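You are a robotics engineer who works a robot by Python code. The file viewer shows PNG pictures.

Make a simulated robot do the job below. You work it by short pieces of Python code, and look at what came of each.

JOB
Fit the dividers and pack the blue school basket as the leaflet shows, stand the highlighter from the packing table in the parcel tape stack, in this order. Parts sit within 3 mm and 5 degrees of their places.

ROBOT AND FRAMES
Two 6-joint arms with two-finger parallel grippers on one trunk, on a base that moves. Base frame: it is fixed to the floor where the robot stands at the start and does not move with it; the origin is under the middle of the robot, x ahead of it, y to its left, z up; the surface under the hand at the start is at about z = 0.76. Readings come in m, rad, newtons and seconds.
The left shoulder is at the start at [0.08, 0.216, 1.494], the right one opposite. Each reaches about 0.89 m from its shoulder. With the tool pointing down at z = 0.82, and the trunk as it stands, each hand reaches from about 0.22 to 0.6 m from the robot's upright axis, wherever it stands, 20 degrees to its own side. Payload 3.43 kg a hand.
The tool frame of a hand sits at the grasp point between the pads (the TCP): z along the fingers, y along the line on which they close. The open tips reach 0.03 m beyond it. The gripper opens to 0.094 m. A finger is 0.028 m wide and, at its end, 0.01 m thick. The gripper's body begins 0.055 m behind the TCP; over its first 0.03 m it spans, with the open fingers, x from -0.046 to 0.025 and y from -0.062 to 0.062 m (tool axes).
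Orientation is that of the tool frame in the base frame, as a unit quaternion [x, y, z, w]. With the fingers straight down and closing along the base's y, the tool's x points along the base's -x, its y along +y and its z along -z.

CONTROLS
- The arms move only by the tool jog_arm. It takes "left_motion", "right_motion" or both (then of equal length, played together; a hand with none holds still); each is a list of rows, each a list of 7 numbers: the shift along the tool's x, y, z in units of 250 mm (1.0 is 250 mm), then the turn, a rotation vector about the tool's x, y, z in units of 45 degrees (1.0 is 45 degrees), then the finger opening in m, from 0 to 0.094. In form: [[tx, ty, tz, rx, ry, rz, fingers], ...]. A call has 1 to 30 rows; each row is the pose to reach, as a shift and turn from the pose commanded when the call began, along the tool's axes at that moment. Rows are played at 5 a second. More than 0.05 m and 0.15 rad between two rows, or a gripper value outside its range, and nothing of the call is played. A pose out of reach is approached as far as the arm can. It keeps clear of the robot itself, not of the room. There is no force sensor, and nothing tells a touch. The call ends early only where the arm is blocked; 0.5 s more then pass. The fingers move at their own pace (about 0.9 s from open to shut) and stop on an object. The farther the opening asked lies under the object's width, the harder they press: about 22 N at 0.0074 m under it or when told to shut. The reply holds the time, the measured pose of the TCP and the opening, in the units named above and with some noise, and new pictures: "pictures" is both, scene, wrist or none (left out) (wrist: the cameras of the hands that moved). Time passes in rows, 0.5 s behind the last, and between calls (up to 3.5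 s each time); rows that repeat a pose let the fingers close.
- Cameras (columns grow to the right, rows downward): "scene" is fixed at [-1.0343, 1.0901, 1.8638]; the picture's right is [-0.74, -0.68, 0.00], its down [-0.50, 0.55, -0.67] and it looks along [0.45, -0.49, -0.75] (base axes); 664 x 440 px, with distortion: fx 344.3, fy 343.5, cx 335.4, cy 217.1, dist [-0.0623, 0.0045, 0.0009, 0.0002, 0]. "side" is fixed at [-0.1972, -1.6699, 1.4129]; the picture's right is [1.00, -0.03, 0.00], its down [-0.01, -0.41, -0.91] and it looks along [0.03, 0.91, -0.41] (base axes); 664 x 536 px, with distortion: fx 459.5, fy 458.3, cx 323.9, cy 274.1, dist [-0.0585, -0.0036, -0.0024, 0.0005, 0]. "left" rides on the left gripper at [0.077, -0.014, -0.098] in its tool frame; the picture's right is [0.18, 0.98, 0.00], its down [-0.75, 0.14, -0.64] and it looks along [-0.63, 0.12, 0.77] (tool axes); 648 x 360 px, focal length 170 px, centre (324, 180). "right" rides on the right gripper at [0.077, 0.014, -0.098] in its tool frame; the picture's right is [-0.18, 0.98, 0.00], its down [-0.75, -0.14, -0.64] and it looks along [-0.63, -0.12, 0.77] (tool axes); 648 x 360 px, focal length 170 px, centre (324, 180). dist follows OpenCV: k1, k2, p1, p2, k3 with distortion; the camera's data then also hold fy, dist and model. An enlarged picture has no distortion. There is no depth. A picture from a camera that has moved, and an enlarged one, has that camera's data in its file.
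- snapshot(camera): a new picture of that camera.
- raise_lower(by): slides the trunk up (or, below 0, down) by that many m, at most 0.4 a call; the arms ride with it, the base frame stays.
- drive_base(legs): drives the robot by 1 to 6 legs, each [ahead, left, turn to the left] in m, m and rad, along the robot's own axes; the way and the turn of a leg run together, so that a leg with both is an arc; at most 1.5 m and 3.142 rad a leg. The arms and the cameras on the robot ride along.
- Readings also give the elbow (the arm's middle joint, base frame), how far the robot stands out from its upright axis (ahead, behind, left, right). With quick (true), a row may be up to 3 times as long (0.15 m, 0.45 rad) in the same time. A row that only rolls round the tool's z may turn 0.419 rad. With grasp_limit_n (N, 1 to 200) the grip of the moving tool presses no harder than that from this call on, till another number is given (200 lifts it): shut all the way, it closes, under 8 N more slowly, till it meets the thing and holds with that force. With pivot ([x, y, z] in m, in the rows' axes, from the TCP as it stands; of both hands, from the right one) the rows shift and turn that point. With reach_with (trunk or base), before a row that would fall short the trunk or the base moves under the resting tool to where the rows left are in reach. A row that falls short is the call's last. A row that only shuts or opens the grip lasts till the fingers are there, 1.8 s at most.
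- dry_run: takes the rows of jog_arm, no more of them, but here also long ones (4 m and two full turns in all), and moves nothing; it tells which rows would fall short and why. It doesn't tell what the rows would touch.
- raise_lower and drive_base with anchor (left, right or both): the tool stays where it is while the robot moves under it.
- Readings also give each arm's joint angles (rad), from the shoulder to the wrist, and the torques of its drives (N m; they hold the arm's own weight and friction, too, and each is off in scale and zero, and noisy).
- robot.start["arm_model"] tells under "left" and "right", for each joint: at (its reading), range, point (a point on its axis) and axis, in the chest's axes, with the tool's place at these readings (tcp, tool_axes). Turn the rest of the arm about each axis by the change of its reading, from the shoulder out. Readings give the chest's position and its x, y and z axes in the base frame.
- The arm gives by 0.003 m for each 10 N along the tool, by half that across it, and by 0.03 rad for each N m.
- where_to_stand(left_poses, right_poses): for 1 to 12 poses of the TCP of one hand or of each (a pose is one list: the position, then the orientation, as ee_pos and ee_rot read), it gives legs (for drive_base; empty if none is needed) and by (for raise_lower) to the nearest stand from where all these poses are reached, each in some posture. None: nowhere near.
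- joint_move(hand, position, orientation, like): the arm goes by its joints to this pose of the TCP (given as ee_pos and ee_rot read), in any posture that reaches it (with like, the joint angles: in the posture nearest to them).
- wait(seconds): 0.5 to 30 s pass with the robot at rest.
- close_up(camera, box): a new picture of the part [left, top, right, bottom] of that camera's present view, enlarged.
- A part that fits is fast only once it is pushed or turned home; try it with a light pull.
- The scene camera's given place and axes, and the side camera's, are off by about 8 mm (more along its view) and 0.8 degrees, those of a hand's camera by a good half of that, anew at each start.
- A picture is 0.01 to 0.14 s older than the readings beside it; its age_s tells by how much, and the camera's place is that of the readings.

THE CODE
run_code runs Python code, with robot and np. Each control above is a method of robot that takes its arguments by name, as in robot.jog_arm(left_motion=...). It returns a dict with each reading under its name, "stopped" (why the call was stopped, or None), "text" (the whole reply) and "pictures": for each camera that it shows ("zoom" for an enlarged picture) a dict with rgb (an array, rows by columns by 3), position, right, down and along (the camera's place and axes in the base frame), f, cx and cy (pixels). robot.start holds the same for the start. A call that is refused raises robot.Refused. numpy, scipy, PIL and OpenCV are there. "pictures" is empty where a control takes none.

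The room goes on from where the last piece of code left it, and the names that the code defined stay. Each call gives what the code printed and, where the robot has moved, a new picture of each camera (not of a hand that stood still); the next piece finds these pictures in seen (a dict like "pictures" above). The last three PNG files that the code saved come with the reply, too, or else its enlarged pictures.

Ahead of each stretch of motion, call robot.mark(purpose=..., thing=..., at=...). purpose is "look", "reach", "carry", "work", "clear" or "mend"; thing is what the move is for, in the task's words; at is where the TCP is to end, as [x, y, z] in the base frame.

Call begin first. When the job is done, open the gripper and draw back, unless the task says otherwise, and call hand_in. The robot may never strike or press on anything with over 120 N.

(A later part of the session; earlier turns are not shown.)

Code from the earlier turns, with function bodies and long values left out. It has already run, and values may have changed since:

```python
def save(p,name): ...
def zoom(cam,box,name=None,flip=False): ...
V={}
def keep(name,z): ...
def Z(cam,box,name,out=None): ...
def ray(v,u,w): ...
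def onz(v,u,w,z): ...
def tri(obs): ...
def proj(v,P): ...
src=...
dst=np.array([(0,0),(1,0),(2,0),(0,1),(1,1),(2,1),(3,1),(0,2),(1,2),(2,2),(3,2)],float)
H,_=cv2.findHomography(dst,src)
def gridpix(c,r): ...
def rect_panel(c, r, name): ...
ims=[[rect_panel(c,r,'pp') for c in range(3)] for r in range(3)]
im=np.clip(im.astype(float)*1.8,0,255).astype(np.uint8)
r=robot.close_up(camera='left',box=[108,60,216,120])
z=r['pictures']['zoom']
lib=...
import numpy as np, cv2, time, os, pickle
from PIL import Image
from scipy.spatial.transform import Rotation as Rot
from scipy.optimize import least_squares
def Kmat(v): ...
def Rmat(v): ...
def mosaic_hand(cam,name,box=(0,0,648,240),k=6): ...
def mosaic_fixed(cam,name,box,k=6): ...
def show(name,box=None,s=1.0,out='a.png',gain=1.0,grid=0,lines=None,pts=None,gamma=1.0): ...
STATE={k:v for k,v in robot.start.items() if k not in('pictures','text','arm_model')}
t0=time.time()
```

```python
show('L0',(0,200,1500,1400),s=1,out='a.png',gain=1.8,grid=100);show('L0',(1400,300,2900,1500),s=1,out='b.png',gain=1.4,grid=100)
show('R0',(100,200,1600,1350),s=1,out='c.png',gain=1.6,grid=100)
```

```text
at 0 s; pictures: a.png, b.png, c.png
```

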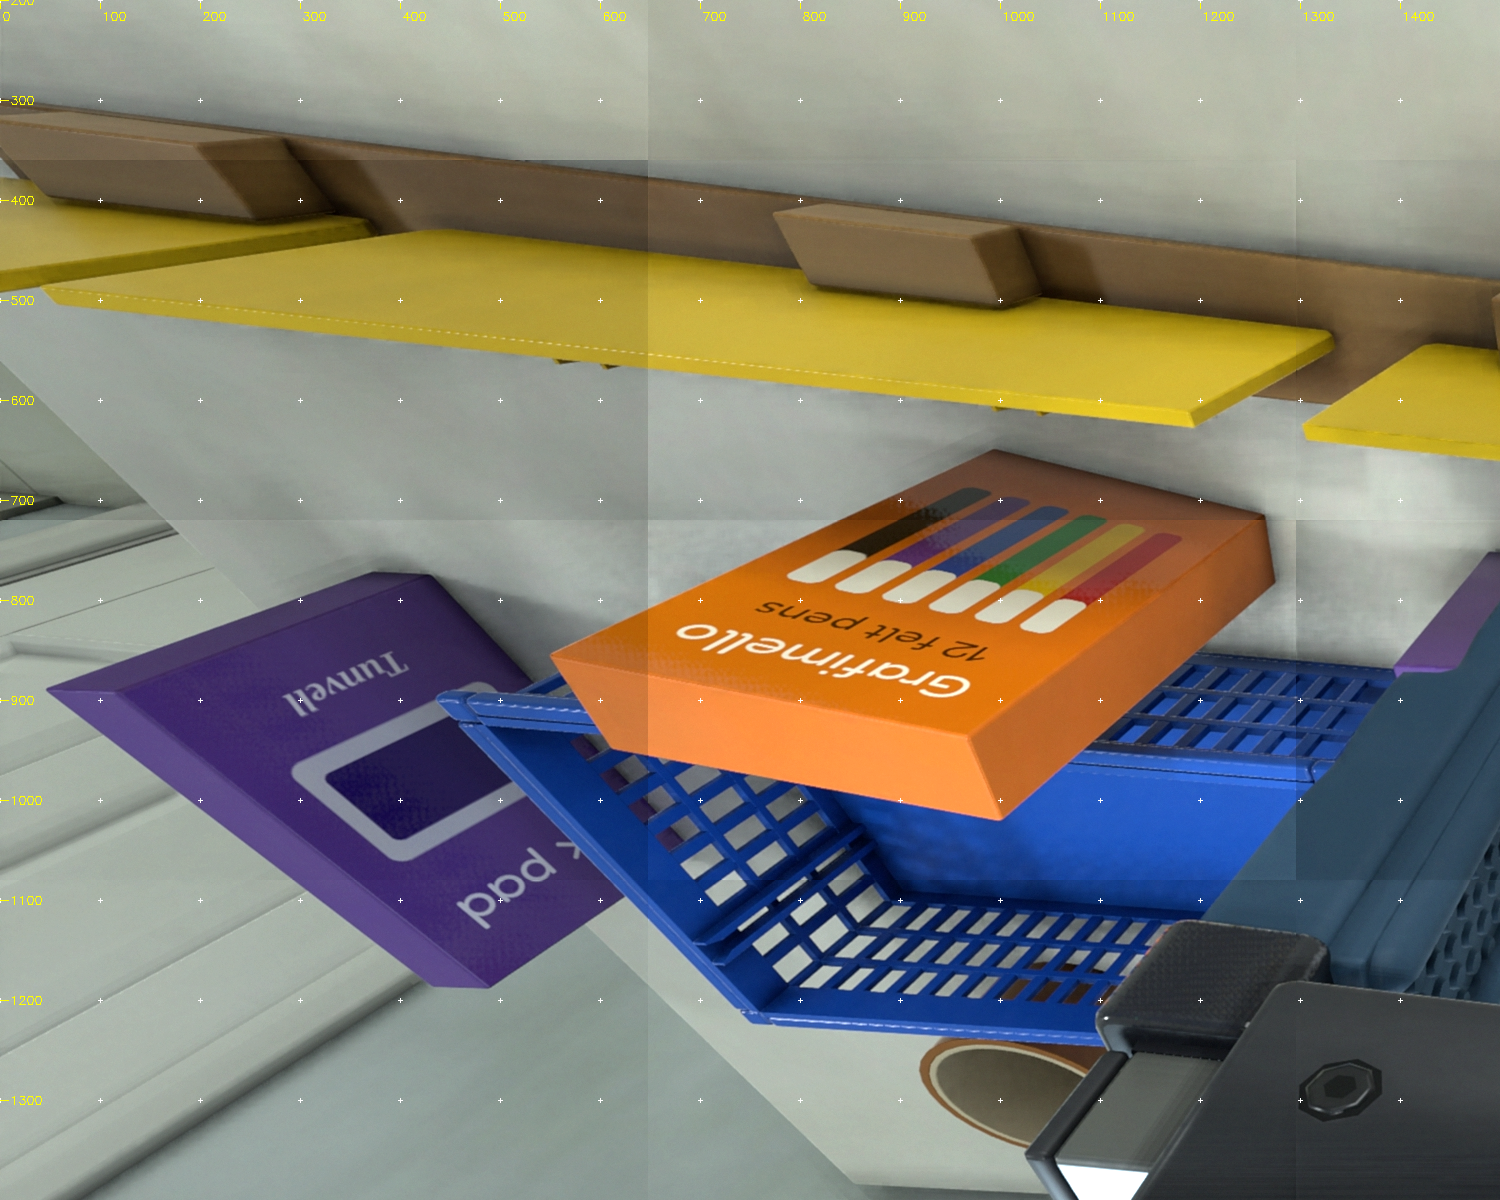

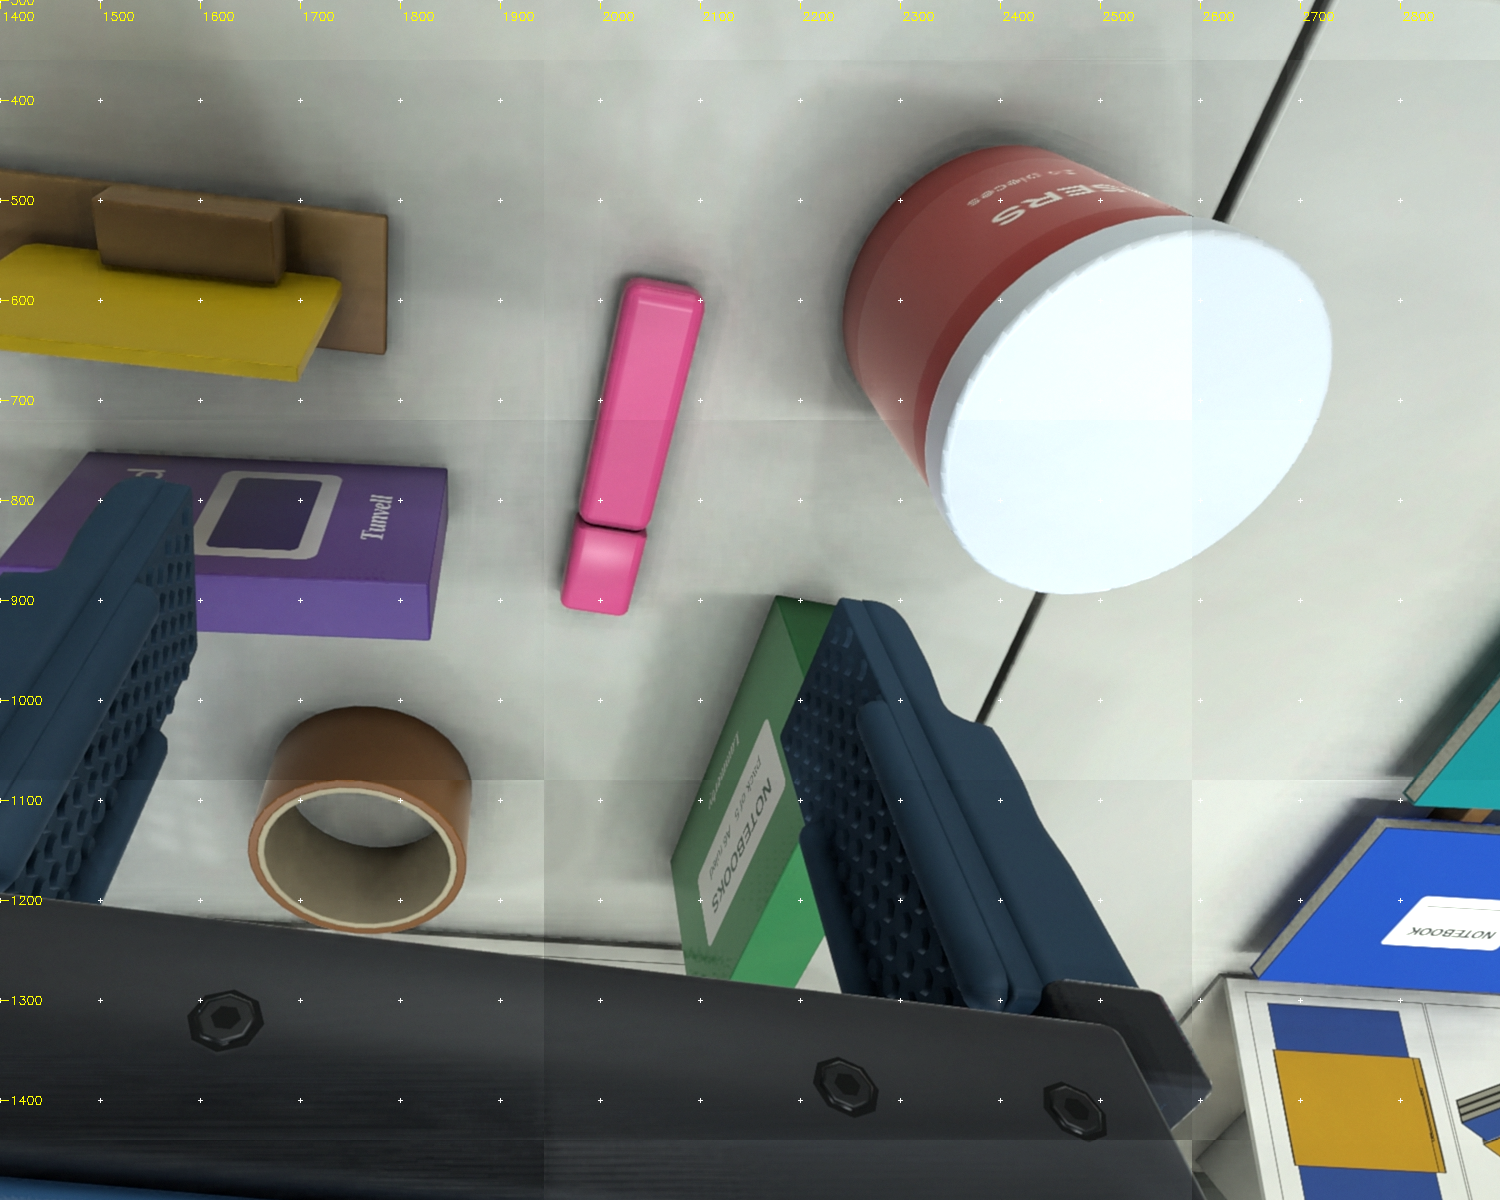

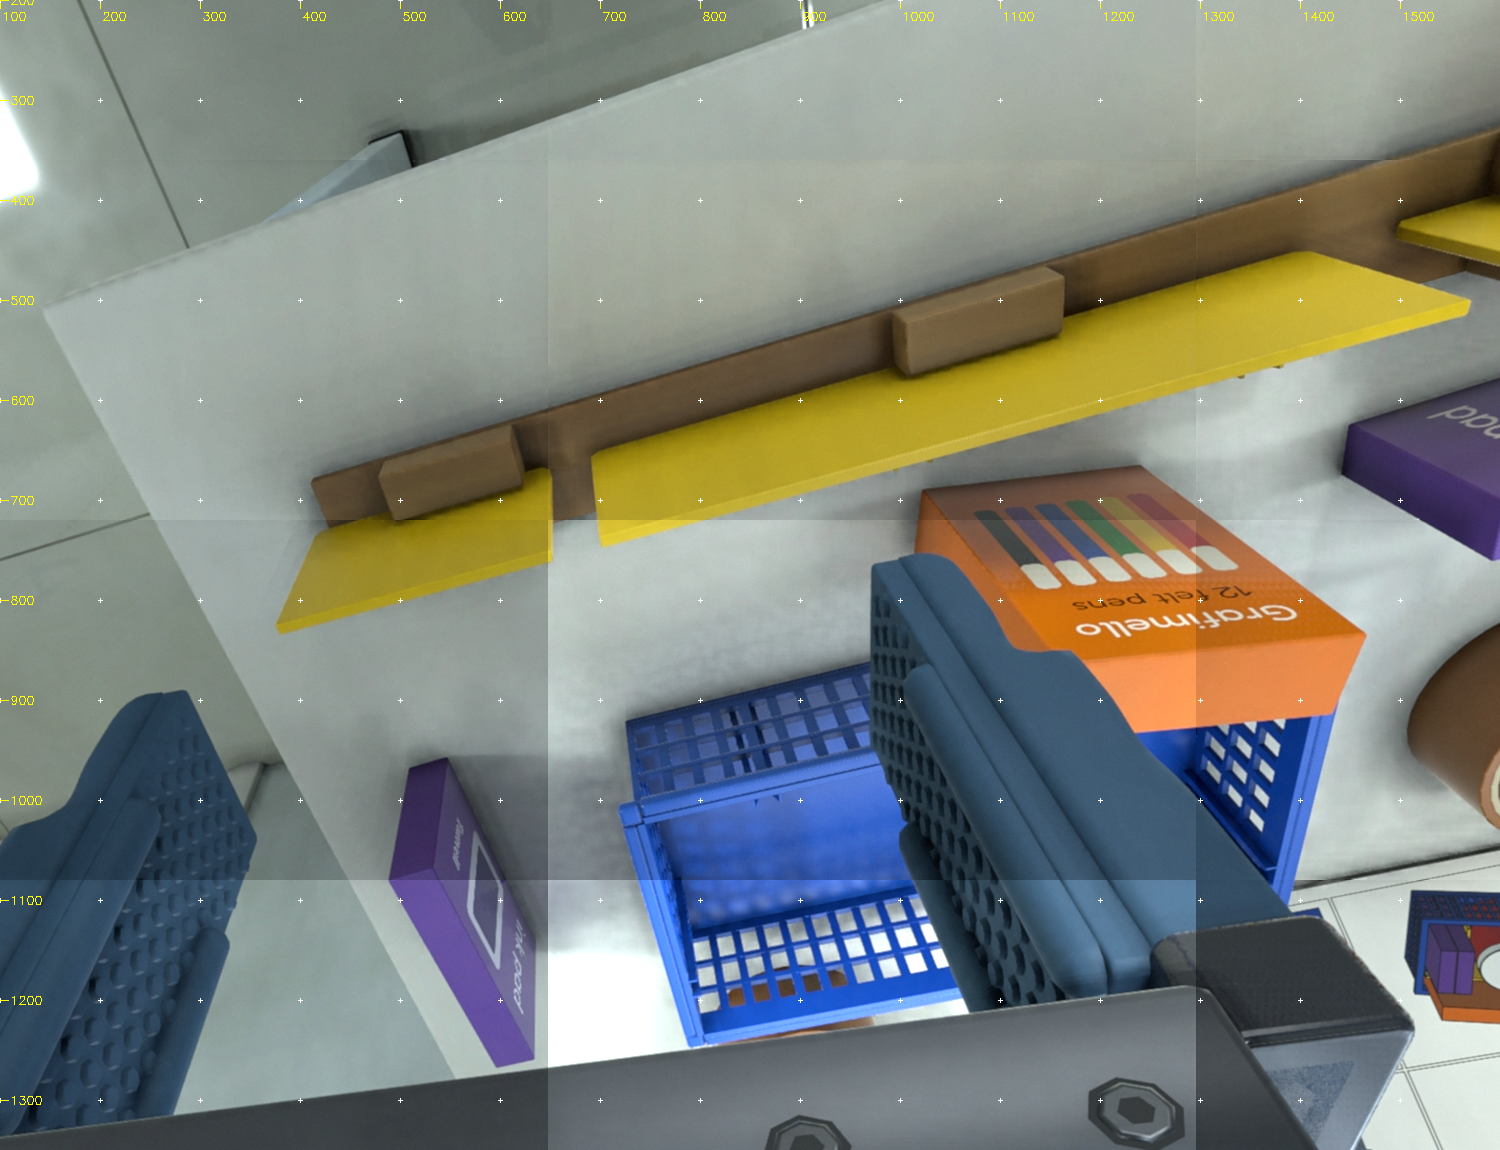

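```python
show('R0',(1200,0,2592,1200),s=1,out='a.png',gain=1.5,grid=100)
show('S0',(520,420,1040,740),s=2.5,out='b.png',gain=1.8,grid=50)
show('C0',(540,290,1160,640),s=2.2,out='c.png',gain=1.6,grid=50)
```

```text
at 0 s; pictures: a.png, b.png, c.png
```

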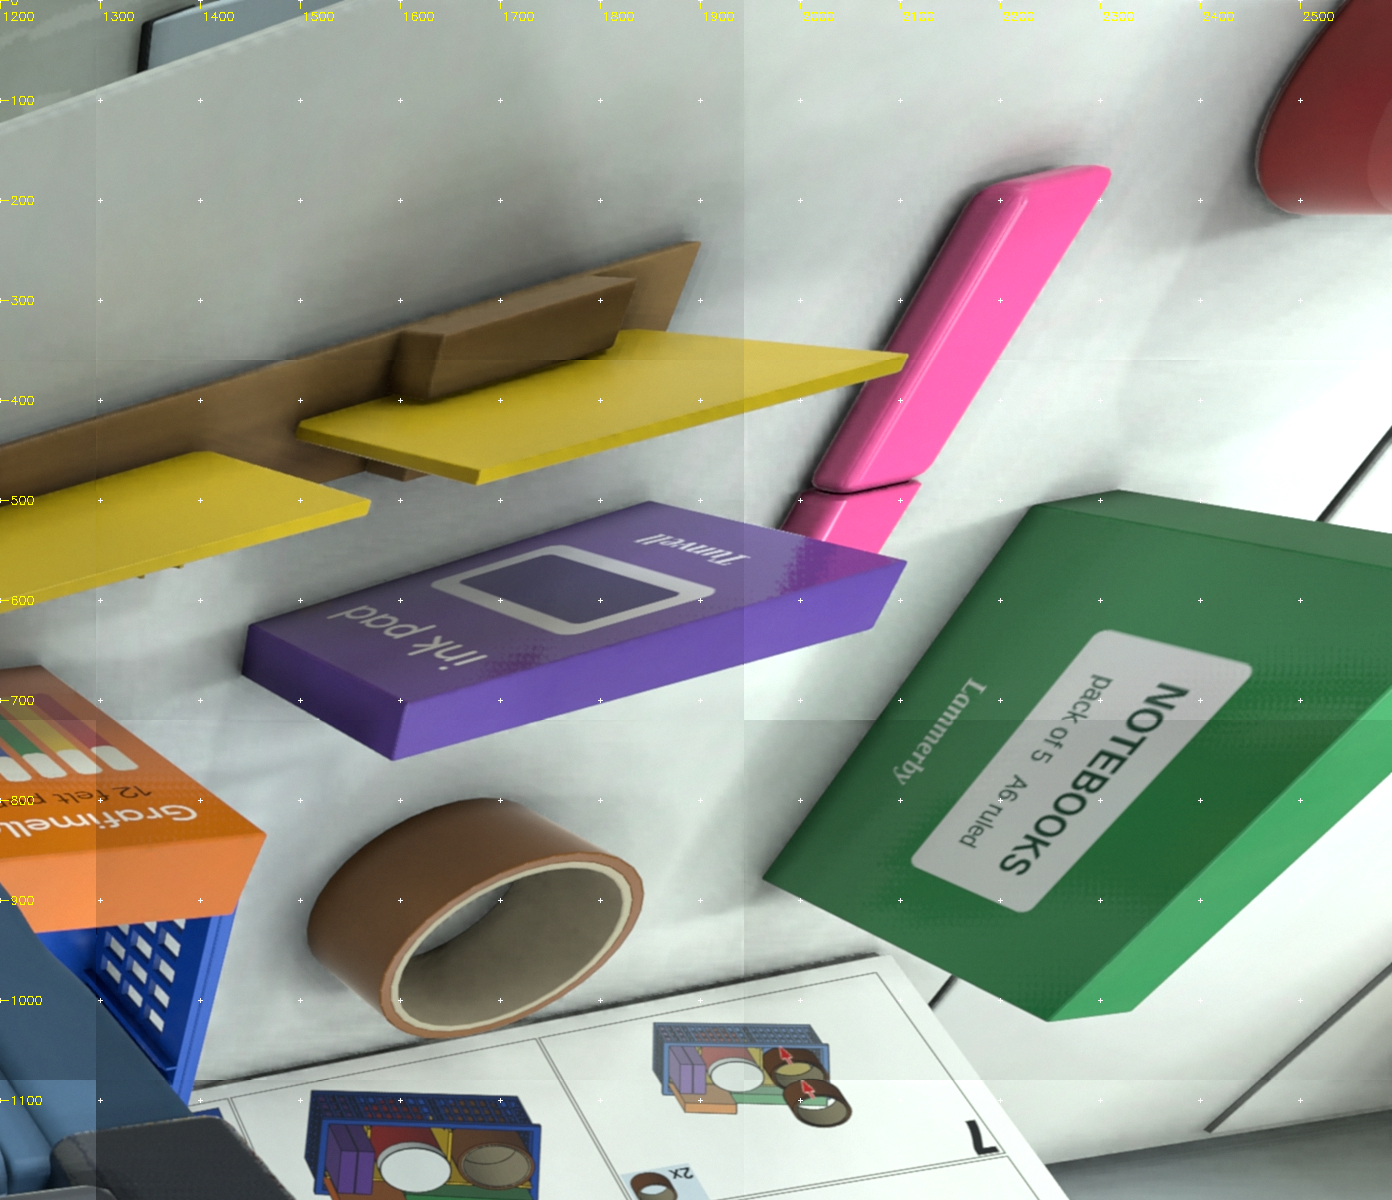

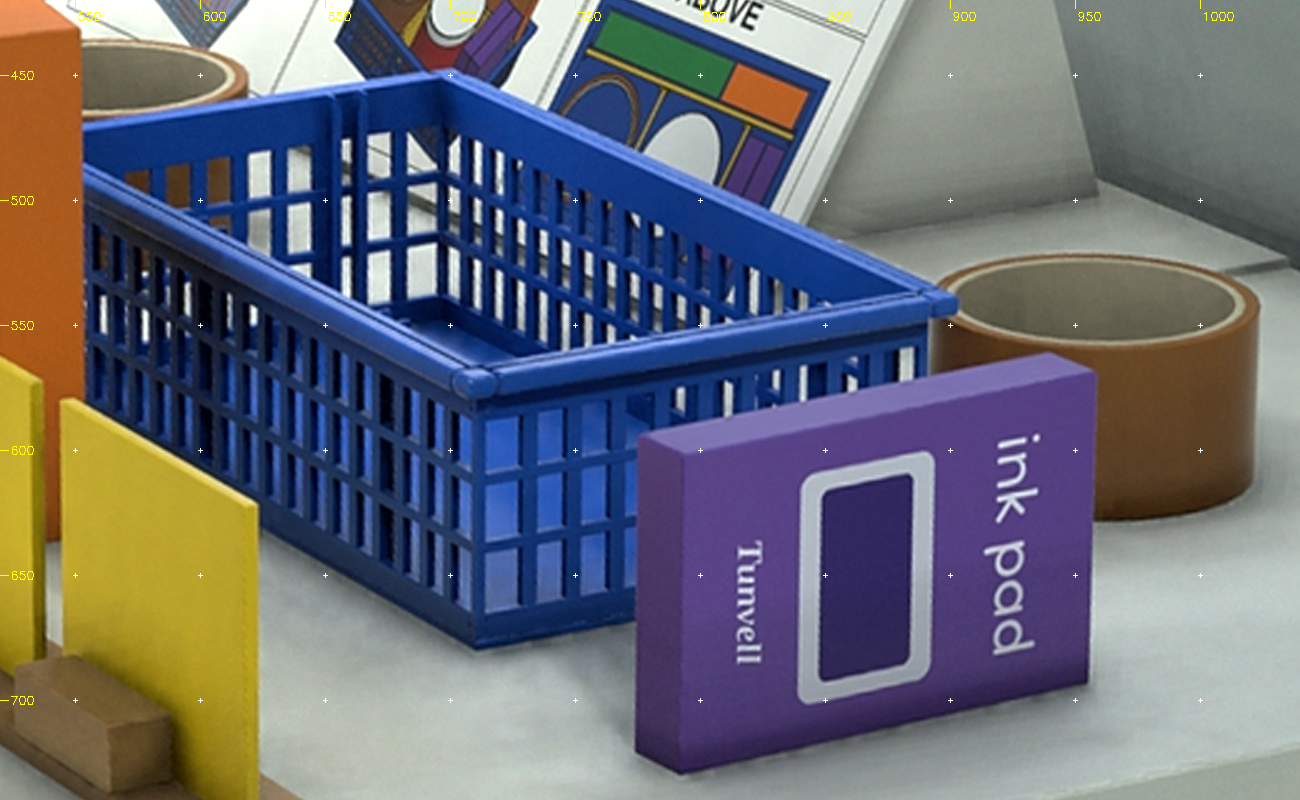

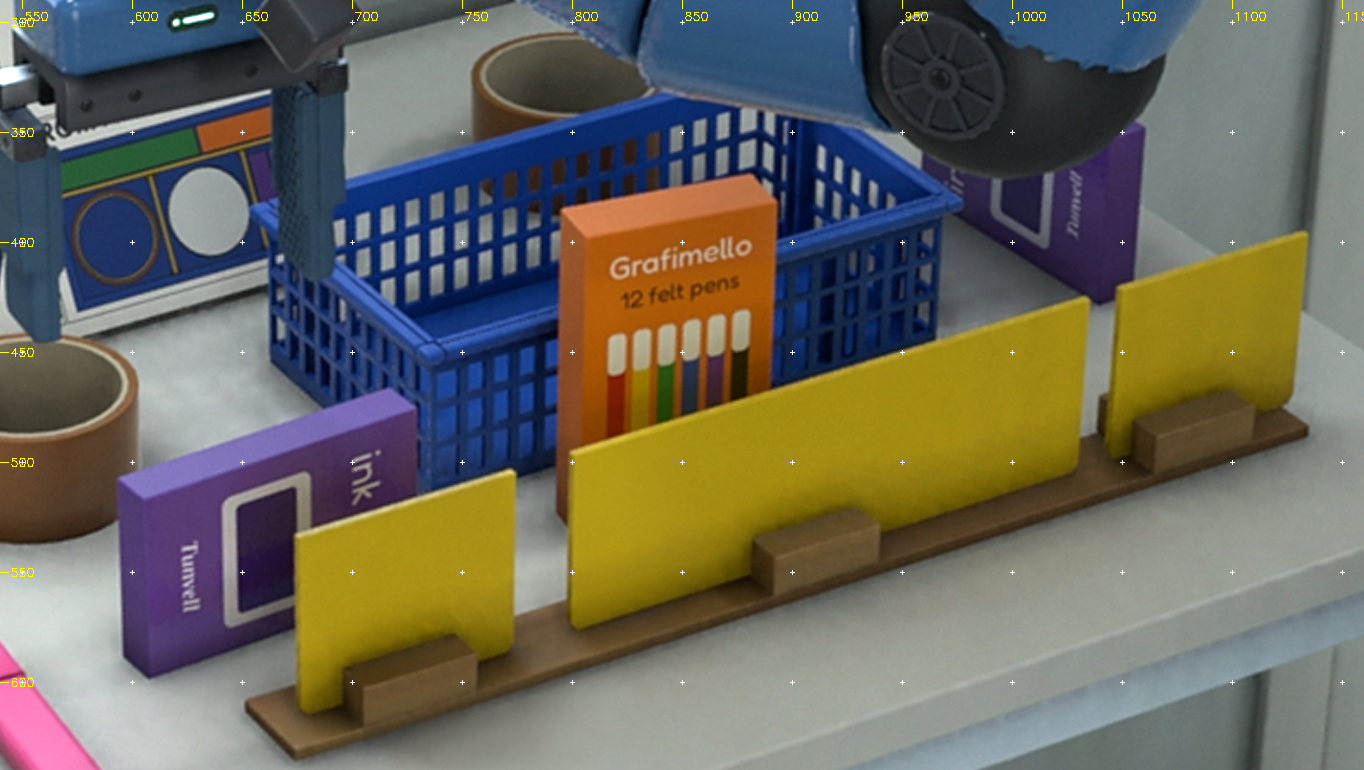

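```python
lib2 = r'''
P={}; PRI={}
def par(n,val,sig=None):
    P[n]=np.array(val,float).reshape(-1).copy()
    if sig is not None: PRI[n]=(P[n].copy(),np.broadcast_to(np.array(sig,float),P[n].shape).copy())
def campose(name,p=None):
    p=p or P; v=V[name]; R=v.get('R0')
    if R is None: R=v['R0']=Rmat(v).T
    c=p['cam_'+v['cam']]
    if v['cam'] in('left','right'):
        pos=v['position']+R@c[:3]; R=R@Rot.from_rotvec(c[3:6]).as_matrix()
        k='vw_'+v.get('grp',name)
        if k in p:
            e=p[k]; piv=v['position']+v['R0']@np.array([0,0,0.12])
            Q=Rot.from_rotvec(e[3:]).as_matrix(); pos=piv+Q@(pos-piv)+e[:3]; R=Q@R
    else:
        pos=v['position']+c[:3]; R=Rot.from_rotvec(c[3:6]).as_matrix()@R
    return pos,R,v['f']*(1+c[6])
def pj(name,X,p=None,cp=None):
    pos,R,f=cp or campose(name,p); v=V[name]
    c=(np.atleast_2d(X)-pos)@R
    return np.stack([v['cx']+f*c[:,0]/c[:,2],v['cy']+f*c[:,1]/c[:,2]],1)
def cray(name,u,w):
    pos,R,f=campose(name);v=V[name]
    d=R@np.array([(u-v['cx'])/f,(w-v['cy'])/f,1]);return pos,d/np.linalg.norm(d)
def conz(name,u,w,z):
    o,d=cray(name,u,w);return o+d*(z-o[2])/d[2]
def conp(name,u,w,p0,n):
    o,d=cray(name,u,w);return o+d*((np.array(p0)-o)@n)/(d@n)
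def ctri(obs):
    A=np.zeros((3,3));b=np.zeros(3);R=[]
    for v,u,w in obs:
        o,d=cray(v,u,w);M=np.eye(3)-np.outer(d,d);A+=M;b+=M@o;R.append((M,o))
    p=np.linalg.solve(A,b)
    return p,[round(float(np.linalg.norm(M@(p-o)))*1000,1) for M,o in R]
def solve(resfun,free,loss='soft_l1',verbose=True,nfev=30):
    free=[k for k in free if k in P]
    idx={};n=0
    for k in free: idx[k]=slice(n,n+len(P[k]));n+=len(P[k])
    x0=np.concatenate([P[k] for k in free])
    def un(x):
        p=dict(P)
        for k in free:p[k]=x[idx[k]]
        return p
    def f(x):
        p=un(x); r=resfun(p)
        if loss=='soft_l1': r=np.sign(r)*np.sqrt(2*(np.sqrt(1+r*r)-1)+1e-12)
        elif loss=='cauchy': r=np.sign(r)*np.sqrt(np.log1p(r*r)+1e-12)
        return np.concatenate([r]+[(p[k]-PRI[k][0])/PRI[k][1] for k in free if k in PRI])
    s=least_squares(f,x0,x_scale=1e-3,diff_step=None,max_nfev=nfev,method='trf')
    P.update({k:v.copy() for k,v in un(s.x).items()})
    C=np.linalg.pinv(s.jac.T@s.jac);sd=np.sqrt(np.abs(np.diag(C)))
    SD={k:sd[idx[k]] for k in free}
    if verbose:
        for k in free: print(k,np.round(P[k]*1000,1).tolist(),'+-',np.round(SD[k]*1000,1).tolist())
    return SD
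'''
open('lib2.py','w').write(lib2); exec(lib2)
np.set_printoptions(suppress=True,precision=4,linewidth=160)
for c in('left','right'): par('cam_'+c,np.zeros(7),[.004]*3+[.007]*3+[1e-4])
for c in('side','scene'): par('cam_'+c,np.zeros(7),[.008,.008,.008]+[.012]*3+[3e-3])
for k in('L0','R0'): par('vw_'+k,np.zeros(6),[.0006]*3+[.0012]*3)
par('tz',[0.76],[0.01]);par('rackh',[0.004],[0.003])
rad=np.radians
# pose: x,y,yaw ; dims: L,T,H
par('LD',[0.498,0.168,rad(94.5)]);par('SL',[0.482,0.36,rad(94.5)]);par('SR',[0.515,-0.02,rad(94.5)])
par('dLD',[0.24,0.003,0.078]);par('dS',[0.09,0.003,0.078])
par('PB',[0.56,0.21,rad(85)]);par('dPB',[0.08,0.024,0.137])
par('IL',[0.545,0.385,rad(103)]);par('IR',[0.67,-0.05,rad(8)]);par('dI',[0.12,0.02,0.08])
par('NB',[0.66,0.56,rad(0)]);par('dNB',[0.148,0.025,0.105])
par('RK',[0.498,0.17,rad(94.5)]);par('dRK',[0.49,0.04])
DIM={'LD':'dLD','SL':'dS','SR':'dS','PB':'dPB','IL':'dI','IR':'dI','NB':'dNB'}
def corner(p,o,u,v,w):
    x,y,a=p[o]
    if o=='RK': L,T=p['dRK'];H=p['rackh'][0]
    else: L,T,H=p[DIM[o]]
    z=p['tz'][0]+(p['rackh'][0] if o in('LD','SL','SR') else 0)+w*H
    return np.array([x+u*L/2*np.cos(a)-v*T/2*np.sin(a),y+u*L/2*np.sin(a)+v*T/2*np.cos(a),z])
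OB=[]
def ob(view,o,*L):
    for (u,v,w,x,y) in L: OB.append((view,o,u,v,w,x,y))
ob('L0','LD',(-1,1,1,41,486),(-1,-1,1,61,503),(1,1,1,1189,610),(1,-1,1,1196,627))
ob('L0','SL',(-1,1,1,1302,623),(-1,-1,1,1307,639),(1,1,1,1697,668),(1,-1,1,1698,681))
ob('L0','PB',(-1,1,0,994,649),(1,1,0,1264,715),(1,-1,0,1275,781),(-1,1,1,550,856),(-1,-1,1,609,947),(1,1,1,968,936),(1,-1,1,1001,1020))
ob('L0','IR',(-1,-1,0,373,772),(-1,1,0,431,775),(-1,-1,1,46,889),(-1,1,1,116,893),(1,-1,1,433,1186),(1,1,1,488,1187))
ob('L0','IL',(-1,1,0,1489,752),(1,1,0,1847,768),(1,1,1,1829,885),(1,-1,1,1831,940))
ob('L0','RK',(1,1,1,1787,515),(1,-1,1,1786,653))
ob('L0','NB',(-1,-1,0,2176,896),(1,-1,0,2071,1160))
ob('R0','LD',(-1,1,1,699,732),(-1,-1,1,701,746),(1,1,1,1570,499),(1,-1,1,1567,514))
ob('R0','SR',(-1,1,1,376,822),(-1,-1,1,379,834),(1,-1,1,653,759))
ob('R0','SL',(-1,1,1,1678,470),(-1,-1,1,1677,484),(1,1,1,2108,353),(1,-1,1,2101,369))
ob('R0','PB',(-1,1,0,1022,690),(1,1,0,1242,666),(1,1,1,1466,834),(1,-1,1,1433,913))
ob('R0','IR',(-1,-1,0,510,968),(-1,1,0,547,958),(-1,-1,1,489,1080),(-1,1,1,532,1071),(1,-1,1,598,1267),(1,1,1,634,1259))
ob('R0','IL',(-1,1,0,1449,625),(-1,-1,0,1441,673),(1,1,0,1850,501),(-1,1,1,1606,703),(-1,-1,1,1593,761),(1,1,1,2107,561),(1,-1,1,2073,628))
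ob('R0','NB',(-1,-1,0,2234,506),(-1,1,0,2317,490),(1,-1,0,1962,878),(1,-1,1,2247,1021),(1,1,1,2331,1011))
ob('R0','RK',(1,1,1,1900,241),(-1,1,1,412,679))
ob('S0','IR',(-1,1,1,775,594),(-1,-1,1,793,601),(-1,1,0,774,720),(-1,-1,0,793,729),(1,1,1,940,561),(1,-1,1,958.5,569),(1,-1,0,955.5,693))
ob('S0','LD',(1,1,1,370,482),(-1,-1,1,537,571));ob('S0','SR',(1,1,1,544,580),(-1,-1,1,623,621));ob('S0','SL',(1,1,1,302,440))
ob('S0','NB',(-1,-1,1,333,348),(-1,1,1,324,342),(1,-1,1,513,335),(1,1,1,501,328))
ob('S0','PB',(1,1,1,479,406),(1,-1,1,510,403),(-1,1,1,521,436),(-1,-1,1,552,432))
ob('S0','IL',(1,1,1,358,424),(1,-1,1,376,422),(-1,-1,1,465,460),(-1,1,1,446,463))
ob('S0','RK',(-1,1,1,589,757),(-1,-1,1,646,746),(1,1,1,274,549))
ob('C0','LD',(1,1,1,800,495.5),(-1,1,1,1035,426));ob('C0','SL',(1,1,1,675,533),(-1,1,1,774,504.5));ob('C0','SR',(1,1,1,1049,420),(-1,1,1,1134,397))
ob('C0','PB',(1,-1,1,795,384),(1,1,1,805,398),(-1,-1,1,882,369),(-1,1,1,892,382))
ob('C0','IL',(1,-1,1,593,507),(1,1,1,604,517),(1,1,0,607.5,598),(1,-1,0,596,588),(-1,-1,1,718,467),(-1,1,1,729,475))
ob('C0','IR',(-1,1,0,1041,428),(-1,-1,1,1060,346))
ob('C0','NB',(1,1,1,361,441),(1,-1,1,385,435),(-1,-1,1,444,514),(-1,1,1,419,522))
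ob('C0','RK',(1,1,1,674,631),(1,-1,1,651,610),(-1,1,1,1134,484))
def res_pts(p):
    cp={k:campose(k,p) for k in set(o[0] for o in OB)}
    return np.concatenate([pj(vw,corner(p,o,u,v,w),p,cp[vw])[0]-(x,y) for vw,o,u,v,w,x,y in OB])
sd=solve(res_pts,list(P))
r=res_pts(P).reshape(-1,2);print(np.sqrt((r**2).mean()))
for o,e in zip(OB,r):
    if np.abs(e).max()>2.5: print(o,e)
```

```text
cam_left [1.9, -1.8, -3.8, -9.5, 4.8, 1.3, 0.0] +- [2.8, 2.7, 2.7, 1.6, 2.2, 2.4, 0.1]
cam_right [0.6, 1.0, 5.0, -2.6, -5.5, 7.5, -0.0] +- [2.7, 2.6, 2.6, 1.7, 2.2, 2.4, 0.1]
cam_side [-1.3, -0.4, 10.0, 4.1, 0.9, 1.9, -0.7] +- [5.8, 6.7, 3.7, 0.9, 1.8, 2.8, 2.7]
cam_scene [1.4, -3.4, -1.6, 17.8, -9.2, 1.5, 1.3] +- [6.3, 5.9, 5.8, 1.7, 2.8, 3.0, 2.7]
vw_L0 [-0.1, 0.0, 0.0, 0.2, -0.3, 0.0] +- [0.6, 0.6, 0.6, 1.2, 1.2, 1.2]
vw_R0 [0.1, -0.0, -0.1, 0.0, -0.1, -0.3] +- [0.6, 0.6, 0.6, 1.2, 1.2, 1.2]
tz [755.8] +- [3.0]
rackh [3.6] +- [0.4]
LD [501.8, 166.2, 1646.8] +- [2.8, 2.8, 2.9]
SL [487.0, 359.5, 1647.4] +- [2.9, 2.8, 3.3]
SR [515.6, -17.2, 1646.4] +- [2.8, 2.9, 5.2]
dLD [241.9, 3.8, 81.1] +- [0.9, 0.2, 0.5]
dS [93.9, 3.4, 81.6] +- [0.4, 0.2, 0.4]
PB [565.0, 207.3, 1489.5] +- [2.9, 2.8, 3.8]
dPB [81.5, 24.6, 139.0] +- [0.4, 0.2, 0.6]
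IL [556.5, 384.7, 1707.2] +- [3.0, 2.9, 3.3]
IR [694.7, -43.9, 129.8] +- [3.1, 3.1, 3.6]
dI [124.2, 18.9, 81.1] +- [0.5, 0.2, 0.3]
NB [639.5, 587.2, -11.9] +- [3.3, 3.3, 3.9]
dNB [146.7, 24.9, 103.9] +- [0.6, 0.3, 0.5]
RK [500.6, 180.3, 1647.3] +- [2.8, 2.8, 2.9]
dRK [479.2, 39.6] +- [1.8, 0.4]
1.1308339794951288
('R0', 'LD', -1, 1, 1, 699, 732) [0.5634 2.5902]
('R0', 'SL', -1, 1, 1, 1678, 470) [ 2.6501 -0.0817]
('R0', 'IR', -1, 1, 1, 532, 1071) [ 0.155  -2.5529]
('S0', 'NB', -1, -1, 1, 333, 348) [1.0182 4.5828]
('S0', 'NB', -1, 1, 1, 324, 342) [-0.2577  3.7562]
('S0', 'PB', 1, -1, 1, 510, 403) [ 4.0946 -0.4253]
('S0', 'PB', -1, 1, 1, 521, 436) [-4.9266 -0.9252]
('S0', 'IL', 1, -1, 1, 376, 422) [ 5.6305 -0.921 ]
('S0', 'IL', -1, 1, 1, 446, 463) [-4.9459 -0.2286]
('C0', 'NB', 1, -1, 1, 385, 435) [ 3.551  -0.2229]
('C0', 'NB', -1, 1, 1, 419, 522) [-3.7011 -1.5161]
at 0 s; pictures: none, as the robot has not moved
```

```python
def toolpose(st,h): return np.array(st[h+'_ee_pos'],float),Rot.from_quat(st[h+'_ee_rot']).as_matrix()
CAMT={}
for h,sg in(('left',1),('right',-1)):
    p,R=toolpose(STATE,h); v=V[h[0].upper()+'0']
    print(h,R.T@(v['position']-p),(R.T@Rmat(v).T).T)
def fingerlines(view,h,st=None):
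    st=st or V[view]['state'];p,R=toolpose(st,h);w=st[h+'_width']/2;L=[]
    for s in(1,-1):
        c=[(0.014,s*w,-0.055),(0.014,s*w,0.03),(-0.014,s*w,0.03),(-0.014,s*w,-0.055)]
        c2=[(0.014,s*(w+.01),0.0),(0.014,s*(w+.01),0.03),(-0.014,s*(w+.01),0.03),(-0.014,s*(w+.01),0.0)]
        for cc,col in((c,(255,0,0)),(c2,(0,255,0))):
            q=pj(view,p+np.array(cc)@R.T)
            L+=[(q[i],q[i+1],col) for i in range(3)]
    return L
a=show('L0',(1300,700,2600,1400),s=1,out=None,gain=2,grid=100,lines=fingerlines('L0','left'))
b=show('R0',(0,700,1300,1400),s=1,out=None,gain=2,grid=100,lines=fingerlines('R0','right'))
Image.fromarray(np.vstack([a,b])).save('a.png')
a=show('S0',(190,80,560,330),s=3,out=None,gain=2,grid=50,lines=fingerlines('S0','left')+fingerlines('S0','right'))
b=show('C0',(440,260,810,460),s=3,out=None,gain=2,grid=50,lines=fingerlines('C0','left'))
Image.fromarray(np.vstack([a,b])).save('b.png')
```

```text
left [ 0.0766 -0.0148 -0.0984] [[ 0.1834  0.983   0.0012]
 [-0.7553  0.1417 -0.6398]
 [-0.6292  0.1164  0.7685]]
right [ 0.0778  0.015  -0.0967] [[-0.1827  0.9832 -0.0004]
 [-0.7528 -0.1401 -0.6432]
 [-0.6324 -0.1172  0.7657]]
at 0 s; pictures: a.png, b.png
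```

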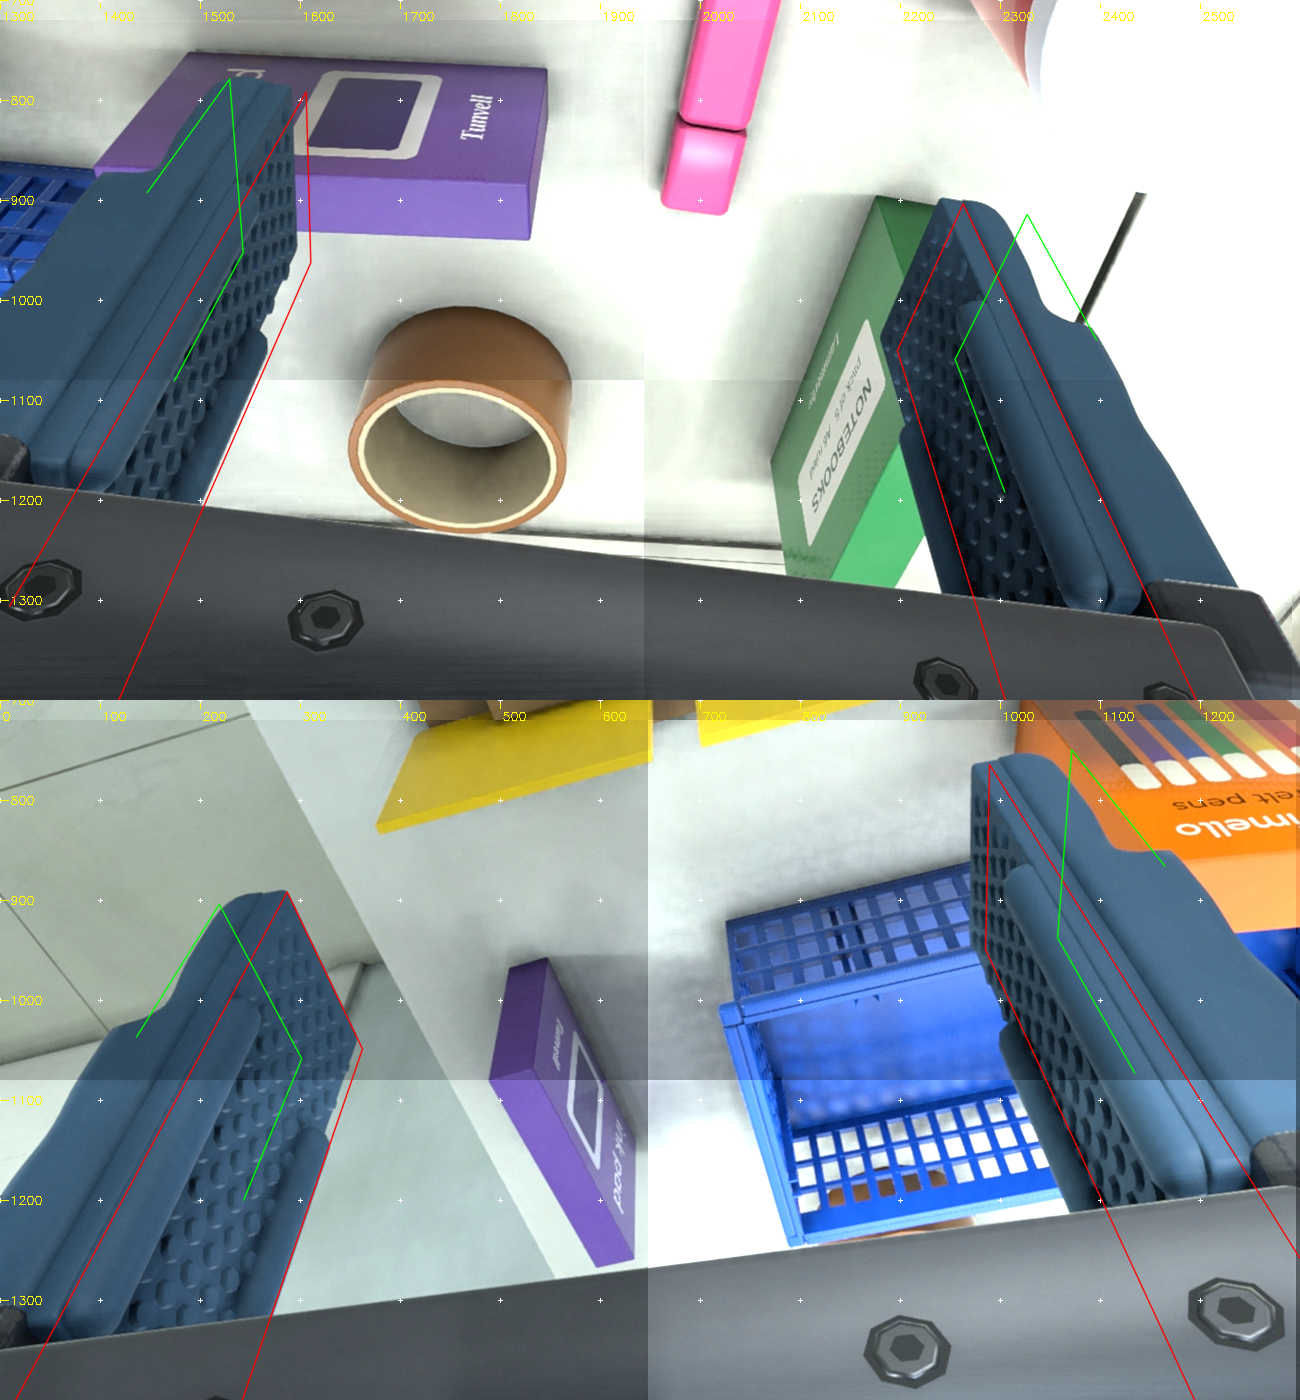

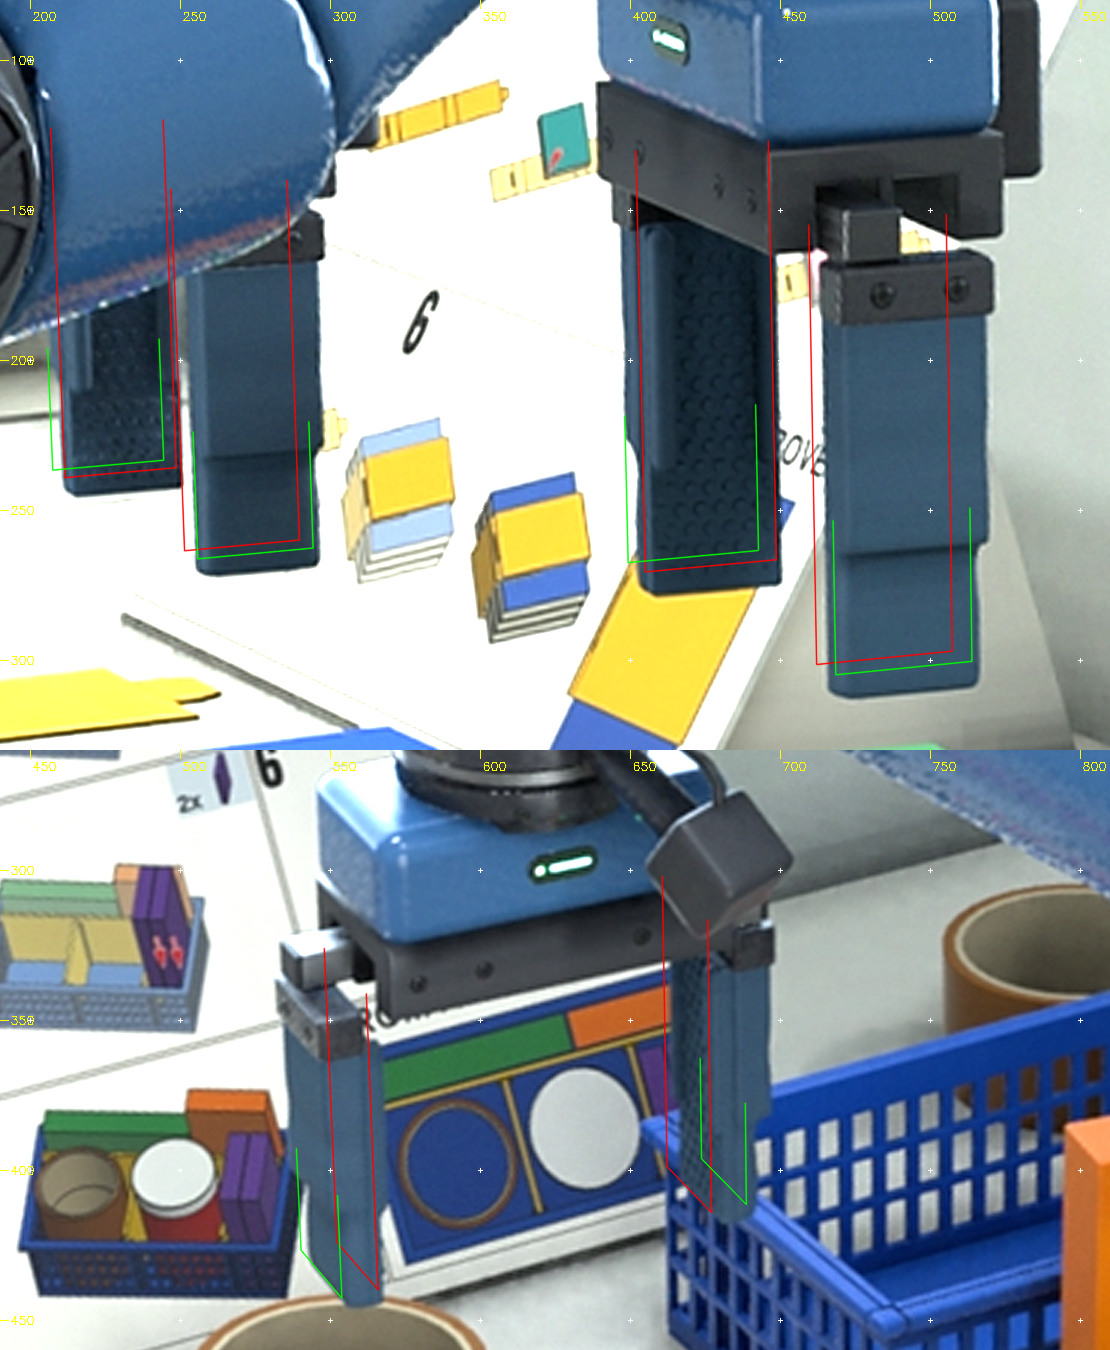

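```python
lib3=r'''
rad=np.radians; deg=np.degrees
def camnom(h):
    s=1 if h=='left' else -1; ph=rad(10.56)*s; t=rad(40.0)
    al=np.array([-np.sin(t)*np.cos(ph),np.sin(t)*np.sin(ph),np.cos(t)]); rt=np.array([np.sin(ph),np.cos(ph),0]); dn=np.cross(al,rt)
    return np.array([0.077,-0.0144*s,-0.098]),np.array([rt,dn,al]).T
def toolpose(st,h): return np.array(st[h+'_ee_pos'],float),Rot.from_quat(st[h+'_ee_rot']).as_matrix()
TP={}   # group -> nominal tool pose
def reg_hand(name,grp=None,sig=(.0005,.001)):
    v=V[name];h=v['cam'];grp=grp or name;v['grp']=grp
    if grp not in TP:
        t,Rc=camnom(h);R1=Rmat(v).T@Rc.T;p1=v['position']-R1@t
        p2,R2=toolpose(v['state'],h)
        TP[grp]=((p1+p2)/2,Rot.from_matrix([R1,R2]).mean().as_matrix())
        par('vw_'+grp,np.zeros(6),[sig[0]]*3+[sig[1]]*3)
        print(name,'cam-vs-ee',np.round((p1-p2)*1000,1),np.round(Rot.from_matrix(R1@R2.T).as_rotvec()*1000,1))
def tool(grp,p=None):
    p=p or P;t,R=TP[grp];e=p['vw_'+grp]
    return t+e[:3],Rot.from_rotvec(e[3:]).as_matrix()@R
def camtool(h,p=None):
    p=p or P;c=p['cam_'+h];t,R=camnom(h)
    return t+R@c[:3],R@Rot.from_rotvec(c[3:6]).as_matrix()
def campose(name,p=None):
    p=p or P; v=V[name]; c=p['cam_'+v['cam']]
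    if v['cam'] in('left','right'):
        t,R=tool(v['grp'],p);tc,Rc=camtool(v['cam'],p)
        return t+R@tc,R@Rc,v['f']*(1+c[6])
    R=v.get('R0')
    if R is None: R=v['R0']=Rmat(v).T
    return v['position']+c[:3],Rot.from_rotvec(c[3:6]).as_matrix()@R,v['f']*(1+c[6])
# ---- kinematics
AM=robot.start['arm_model']
def rodr(a,t):
    K=np.array([[0,-a[2],a[1]],[a[2],0,-a[0]],[-a[1],a[0],0]]);return np.eye(3)+np.sin(t)*K+(1-np.cos(t))*K@K
JI=[0,1,3,4,5,6]
def fk(h,q,full=False):
    m=AM[h];R=np.eye(3);t=np.zeros(3);pts=[];axs=[]
    for i in JI:
        a=np.array(m['axis'][i],float);a/=np.linalg.norm(a);p=np.array(m['point'][i])
        pts.append(R@p+t);axs.append(R@a)
        Q=rodr(a,q[i]-m['at'][i]);t=R@(p-Q@p)+t;R=R@Q
    p=R@np.array(m['tcp'])+t;Rt=R@np.array(m['tool_axes']).T
    return (p,Rt,np.array(pts),np.array(axs)) if full else (p,Rt)
def ik(h,p,R,q0,chest,iters=60):
    # chest=(x,y,z,heading)
    Rz=rodr([0,0,1],chest[3]);p=Rz.T@(np.array(p)-np.array(chest[:3]));R=Rz.T@R
    q=np.array(q0,float).copy()
    for it in range(iters):
        pp,RR,pts,axs=fk(h,q,True)
        e=np.r_[p-pp,0.3*Rot.from_matrix(R@RR.T).as_rotvec()]
        if np.linalg.norm(e)<2e-5:break
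        J=np.vstack([np.cross(axs,pp-pts).T,0.3*axs.T])
        d=J.T@np.linalg.solve(J@J.T+1e-5*np.eye(6),e);d*=min(1,0.3/np.abs(d).max())
        q[JI]+=d
    rg=np.array(AM[h]['range']);mg=np.minimum(q-rg[:,0],rg[:,1]-q)[JI]
    return q,np.linalg.norm(e),mg.min()
def Rtool(yaw,tilt=0.0,roll=0.0):
    # yaw: heading (deg) of the tool's -x (start pose: 0); tilt about tool y; roll about tool x
    return rodr([0,0,1],rad(yaw))@np.diag([-1.,1,-1])@rodr([0,1,0],rad(tilt))@rodr([1,0,0],rad(roll))
'''
open('lib3.py','w').write(lib3); exec(lib3)
reg_hand('L0');reg_hand('R0')
par('fing',[0.014,0.0,0.030,0.01],[0.0005,0.001,0.0004,0.0005])
FO=[('L0','L0',.047,1,-1,0,1592,785),('L0','L0',.047,-1,-1,0,1597,950),('L0','L0',.047,1,1,0,2241,897),('L0','L0',.047,-1,1,0,2179,1041),
('R0','R0',.047,1,-1,0,288,889),('R0','R0',.047,-1,-1,0,358,1040),('R0','R0',.047,1,1,0,972,763),('R0','R0',.047,-1,1,0,970,948),
('S0','R0',.047,1,1,0,405,278.5),('S0','R0',.047,-1,1,0,450,274.5),('S0','R0',.047,1,-1,1,468.5,314),('S0','R0',.047,-1,-1,1,516,309.5),
('S0','L0',.047,1,1,0,213,245.5),('S0','L0',.047,1,-1,1,257,273),('S0','L0',.047,-1,-1,1,296,269.5),
('C0','L0',.047,1,1,0,567.5,443.5),('C0','L0',.047,1,1,1,555,447),('C0','L0',.047,1,-1,0,680,418.5)]
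def res_fing(p):
    r=[]
    for vw,g,w,sx,sy,out,x,y in FO:
        t,R=tool(g,p);f=p['fing']
        X=t+R@np.array([sx*f[0],sy*(w+f[1]+out*f[3]),f[2]])
        r.append((pj(vw,X,p)[0]-(x,y))/(2.5 if vw[0] in 'LR' else 1.5))
    return np.concatenate(r)
OB=[o for o in OB if not(o[0] in('S0','C0') and np.abs(pj(o[0],corner(P,*o[1:5]))[0]-o[5:]).max()>3.4)]
sd=solve(lambda p:np.r_[res_pts(p),res_fing(p)],list(P))
print(res_fing(P).reshape(-1,2).round(1).T)
```

```text
L0 cam-vs-ee [ 0.  -0.6  0.1] [-1.9  3.5  0.1]
R0 cam-vs-ee [-0.8  0.7 -1.3] [ 0.3 -0.6  0.6]
cam_left [4.0, 0.2, -7.3, -8.1, 4.6, 0.6, 0.0] +- [0.3, 0.4, 0.7, 1.4, 1.5, 1.5, 0.1]
cam_right [2.4, 0.9, 1.3, -3.5, -5.1, 7.4, -0.0] +- [0.3, 0.4, 0.7, 1.5, 1.5, 1.4, 0.1]
cam_side [0.8, 1.1, 14.0, 4.8, 3.2, 2.8, -0.6] +- [3.8, 5.0, 2.8, 0.9, 1.6, 1.6, 2.5]
cam_scene [0.1, -5.0, 3.5, 18.5, -8.4, 3.3, 0.2] +- [5.4, 4.5, 5.1, 1.5, 2.6, 2.2, 2.5]
vw_L0 [-0.2, -0.1, -0.1, 0.2, -0.1, -0.2] +- [0.5, 0.5, 0.4, 1.0, 1.0, 1.0]
vw_R0 [0.2, 0.1, 0.1, 0.1, -0.1, -0.3] +- [0.5, 0.5, 0.4, 1.0, 1.0, 1.0]
tz [759.4] +- [0.8]
rackh [3.7] +- [0.3]
LD [500.4, 168.2, 1646.9] +- [0.5, 0.4, 1.7]
SL [485.6, 361.5, 1647.3] +- [0.5, 0.4, 2.3]
SR [514.3, -15.2, 1647.0] +- [0.6, 0.6, 4.8]
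dLD [241.9, 3.8, 81.1] +- [0.5, 0.2, 0.4]
dS [93.9, 3.4, 81.6] +- [0.2, 0.2, 0.4]
PB [563.7, 209.3, 1488.4] +- [0.5, 0.4, 3.0]
dPB [81.5, 24.7, 139.1] +- [0.2, 0.2, 0.3]
IL [555.2, 386.8, 1706.8] +- [0.6, 0.5, 2.3]
IR [693.4, -41.9, 129.6] +- [0.8, 0.8, 2.7]
dI [124.1, 18.9, 81.1] +- [0.3, 0.2, 0.2]
NB [638.3, 589.4, -12.2] +- [0.8, 0.8, 3.4]
dNB [146.6, 25.1, 103.9] +- [0.4, 0.3, 0.4]
RK [499.3, 182.3, 1647.5] +- [0.6, 0.5, 1.7]
dRK [479.2, 39.7] +- [0.9, 0.4]
fing [14.0, 0.5, 30.1, 10.0] +- [0.2, 0.2, 0.4, 0.5]
[[-0.2  0.3  0.3  0.2 -0.6  0.8 -0.1 -0.   1.1  0.1  1.4 -0.1  0.5  1.   0.6  0.1  0.4 -0.2]
 [-0.1  0.9 -0.6 -0.5 -0.5  0.2  0.  -2.2 -0.1 -0.2 -0.5 -0.6 -0.  -0.1 -0.2 -0.1 -0.6 -0.8]]
at 0 s; pictures: none, as the robot has not moved
```

```python
show('L0',(420,860,1000,1260),s=2.4,out='a.png',gain=2.2,gamma=0.8,grid=50)
show('R0',(700,840,1100,1260),s=2.8,out='b.png',gain=1.6,gamma=0.9,grid=50)
a=show('S0',(620,440,720,570),s=7,out=None,gain=2.4,gamma=0.8,grid=20)
b=show('L0',(1260,910,1360,1040),s=7,out=None,gain=2.0,gamma=0.8,grid=20)
Image.fromarray(np.hstack([a,b])).save('c.png')
```

```text
at 0 s; pictures: a.png, b.png, c.png
```

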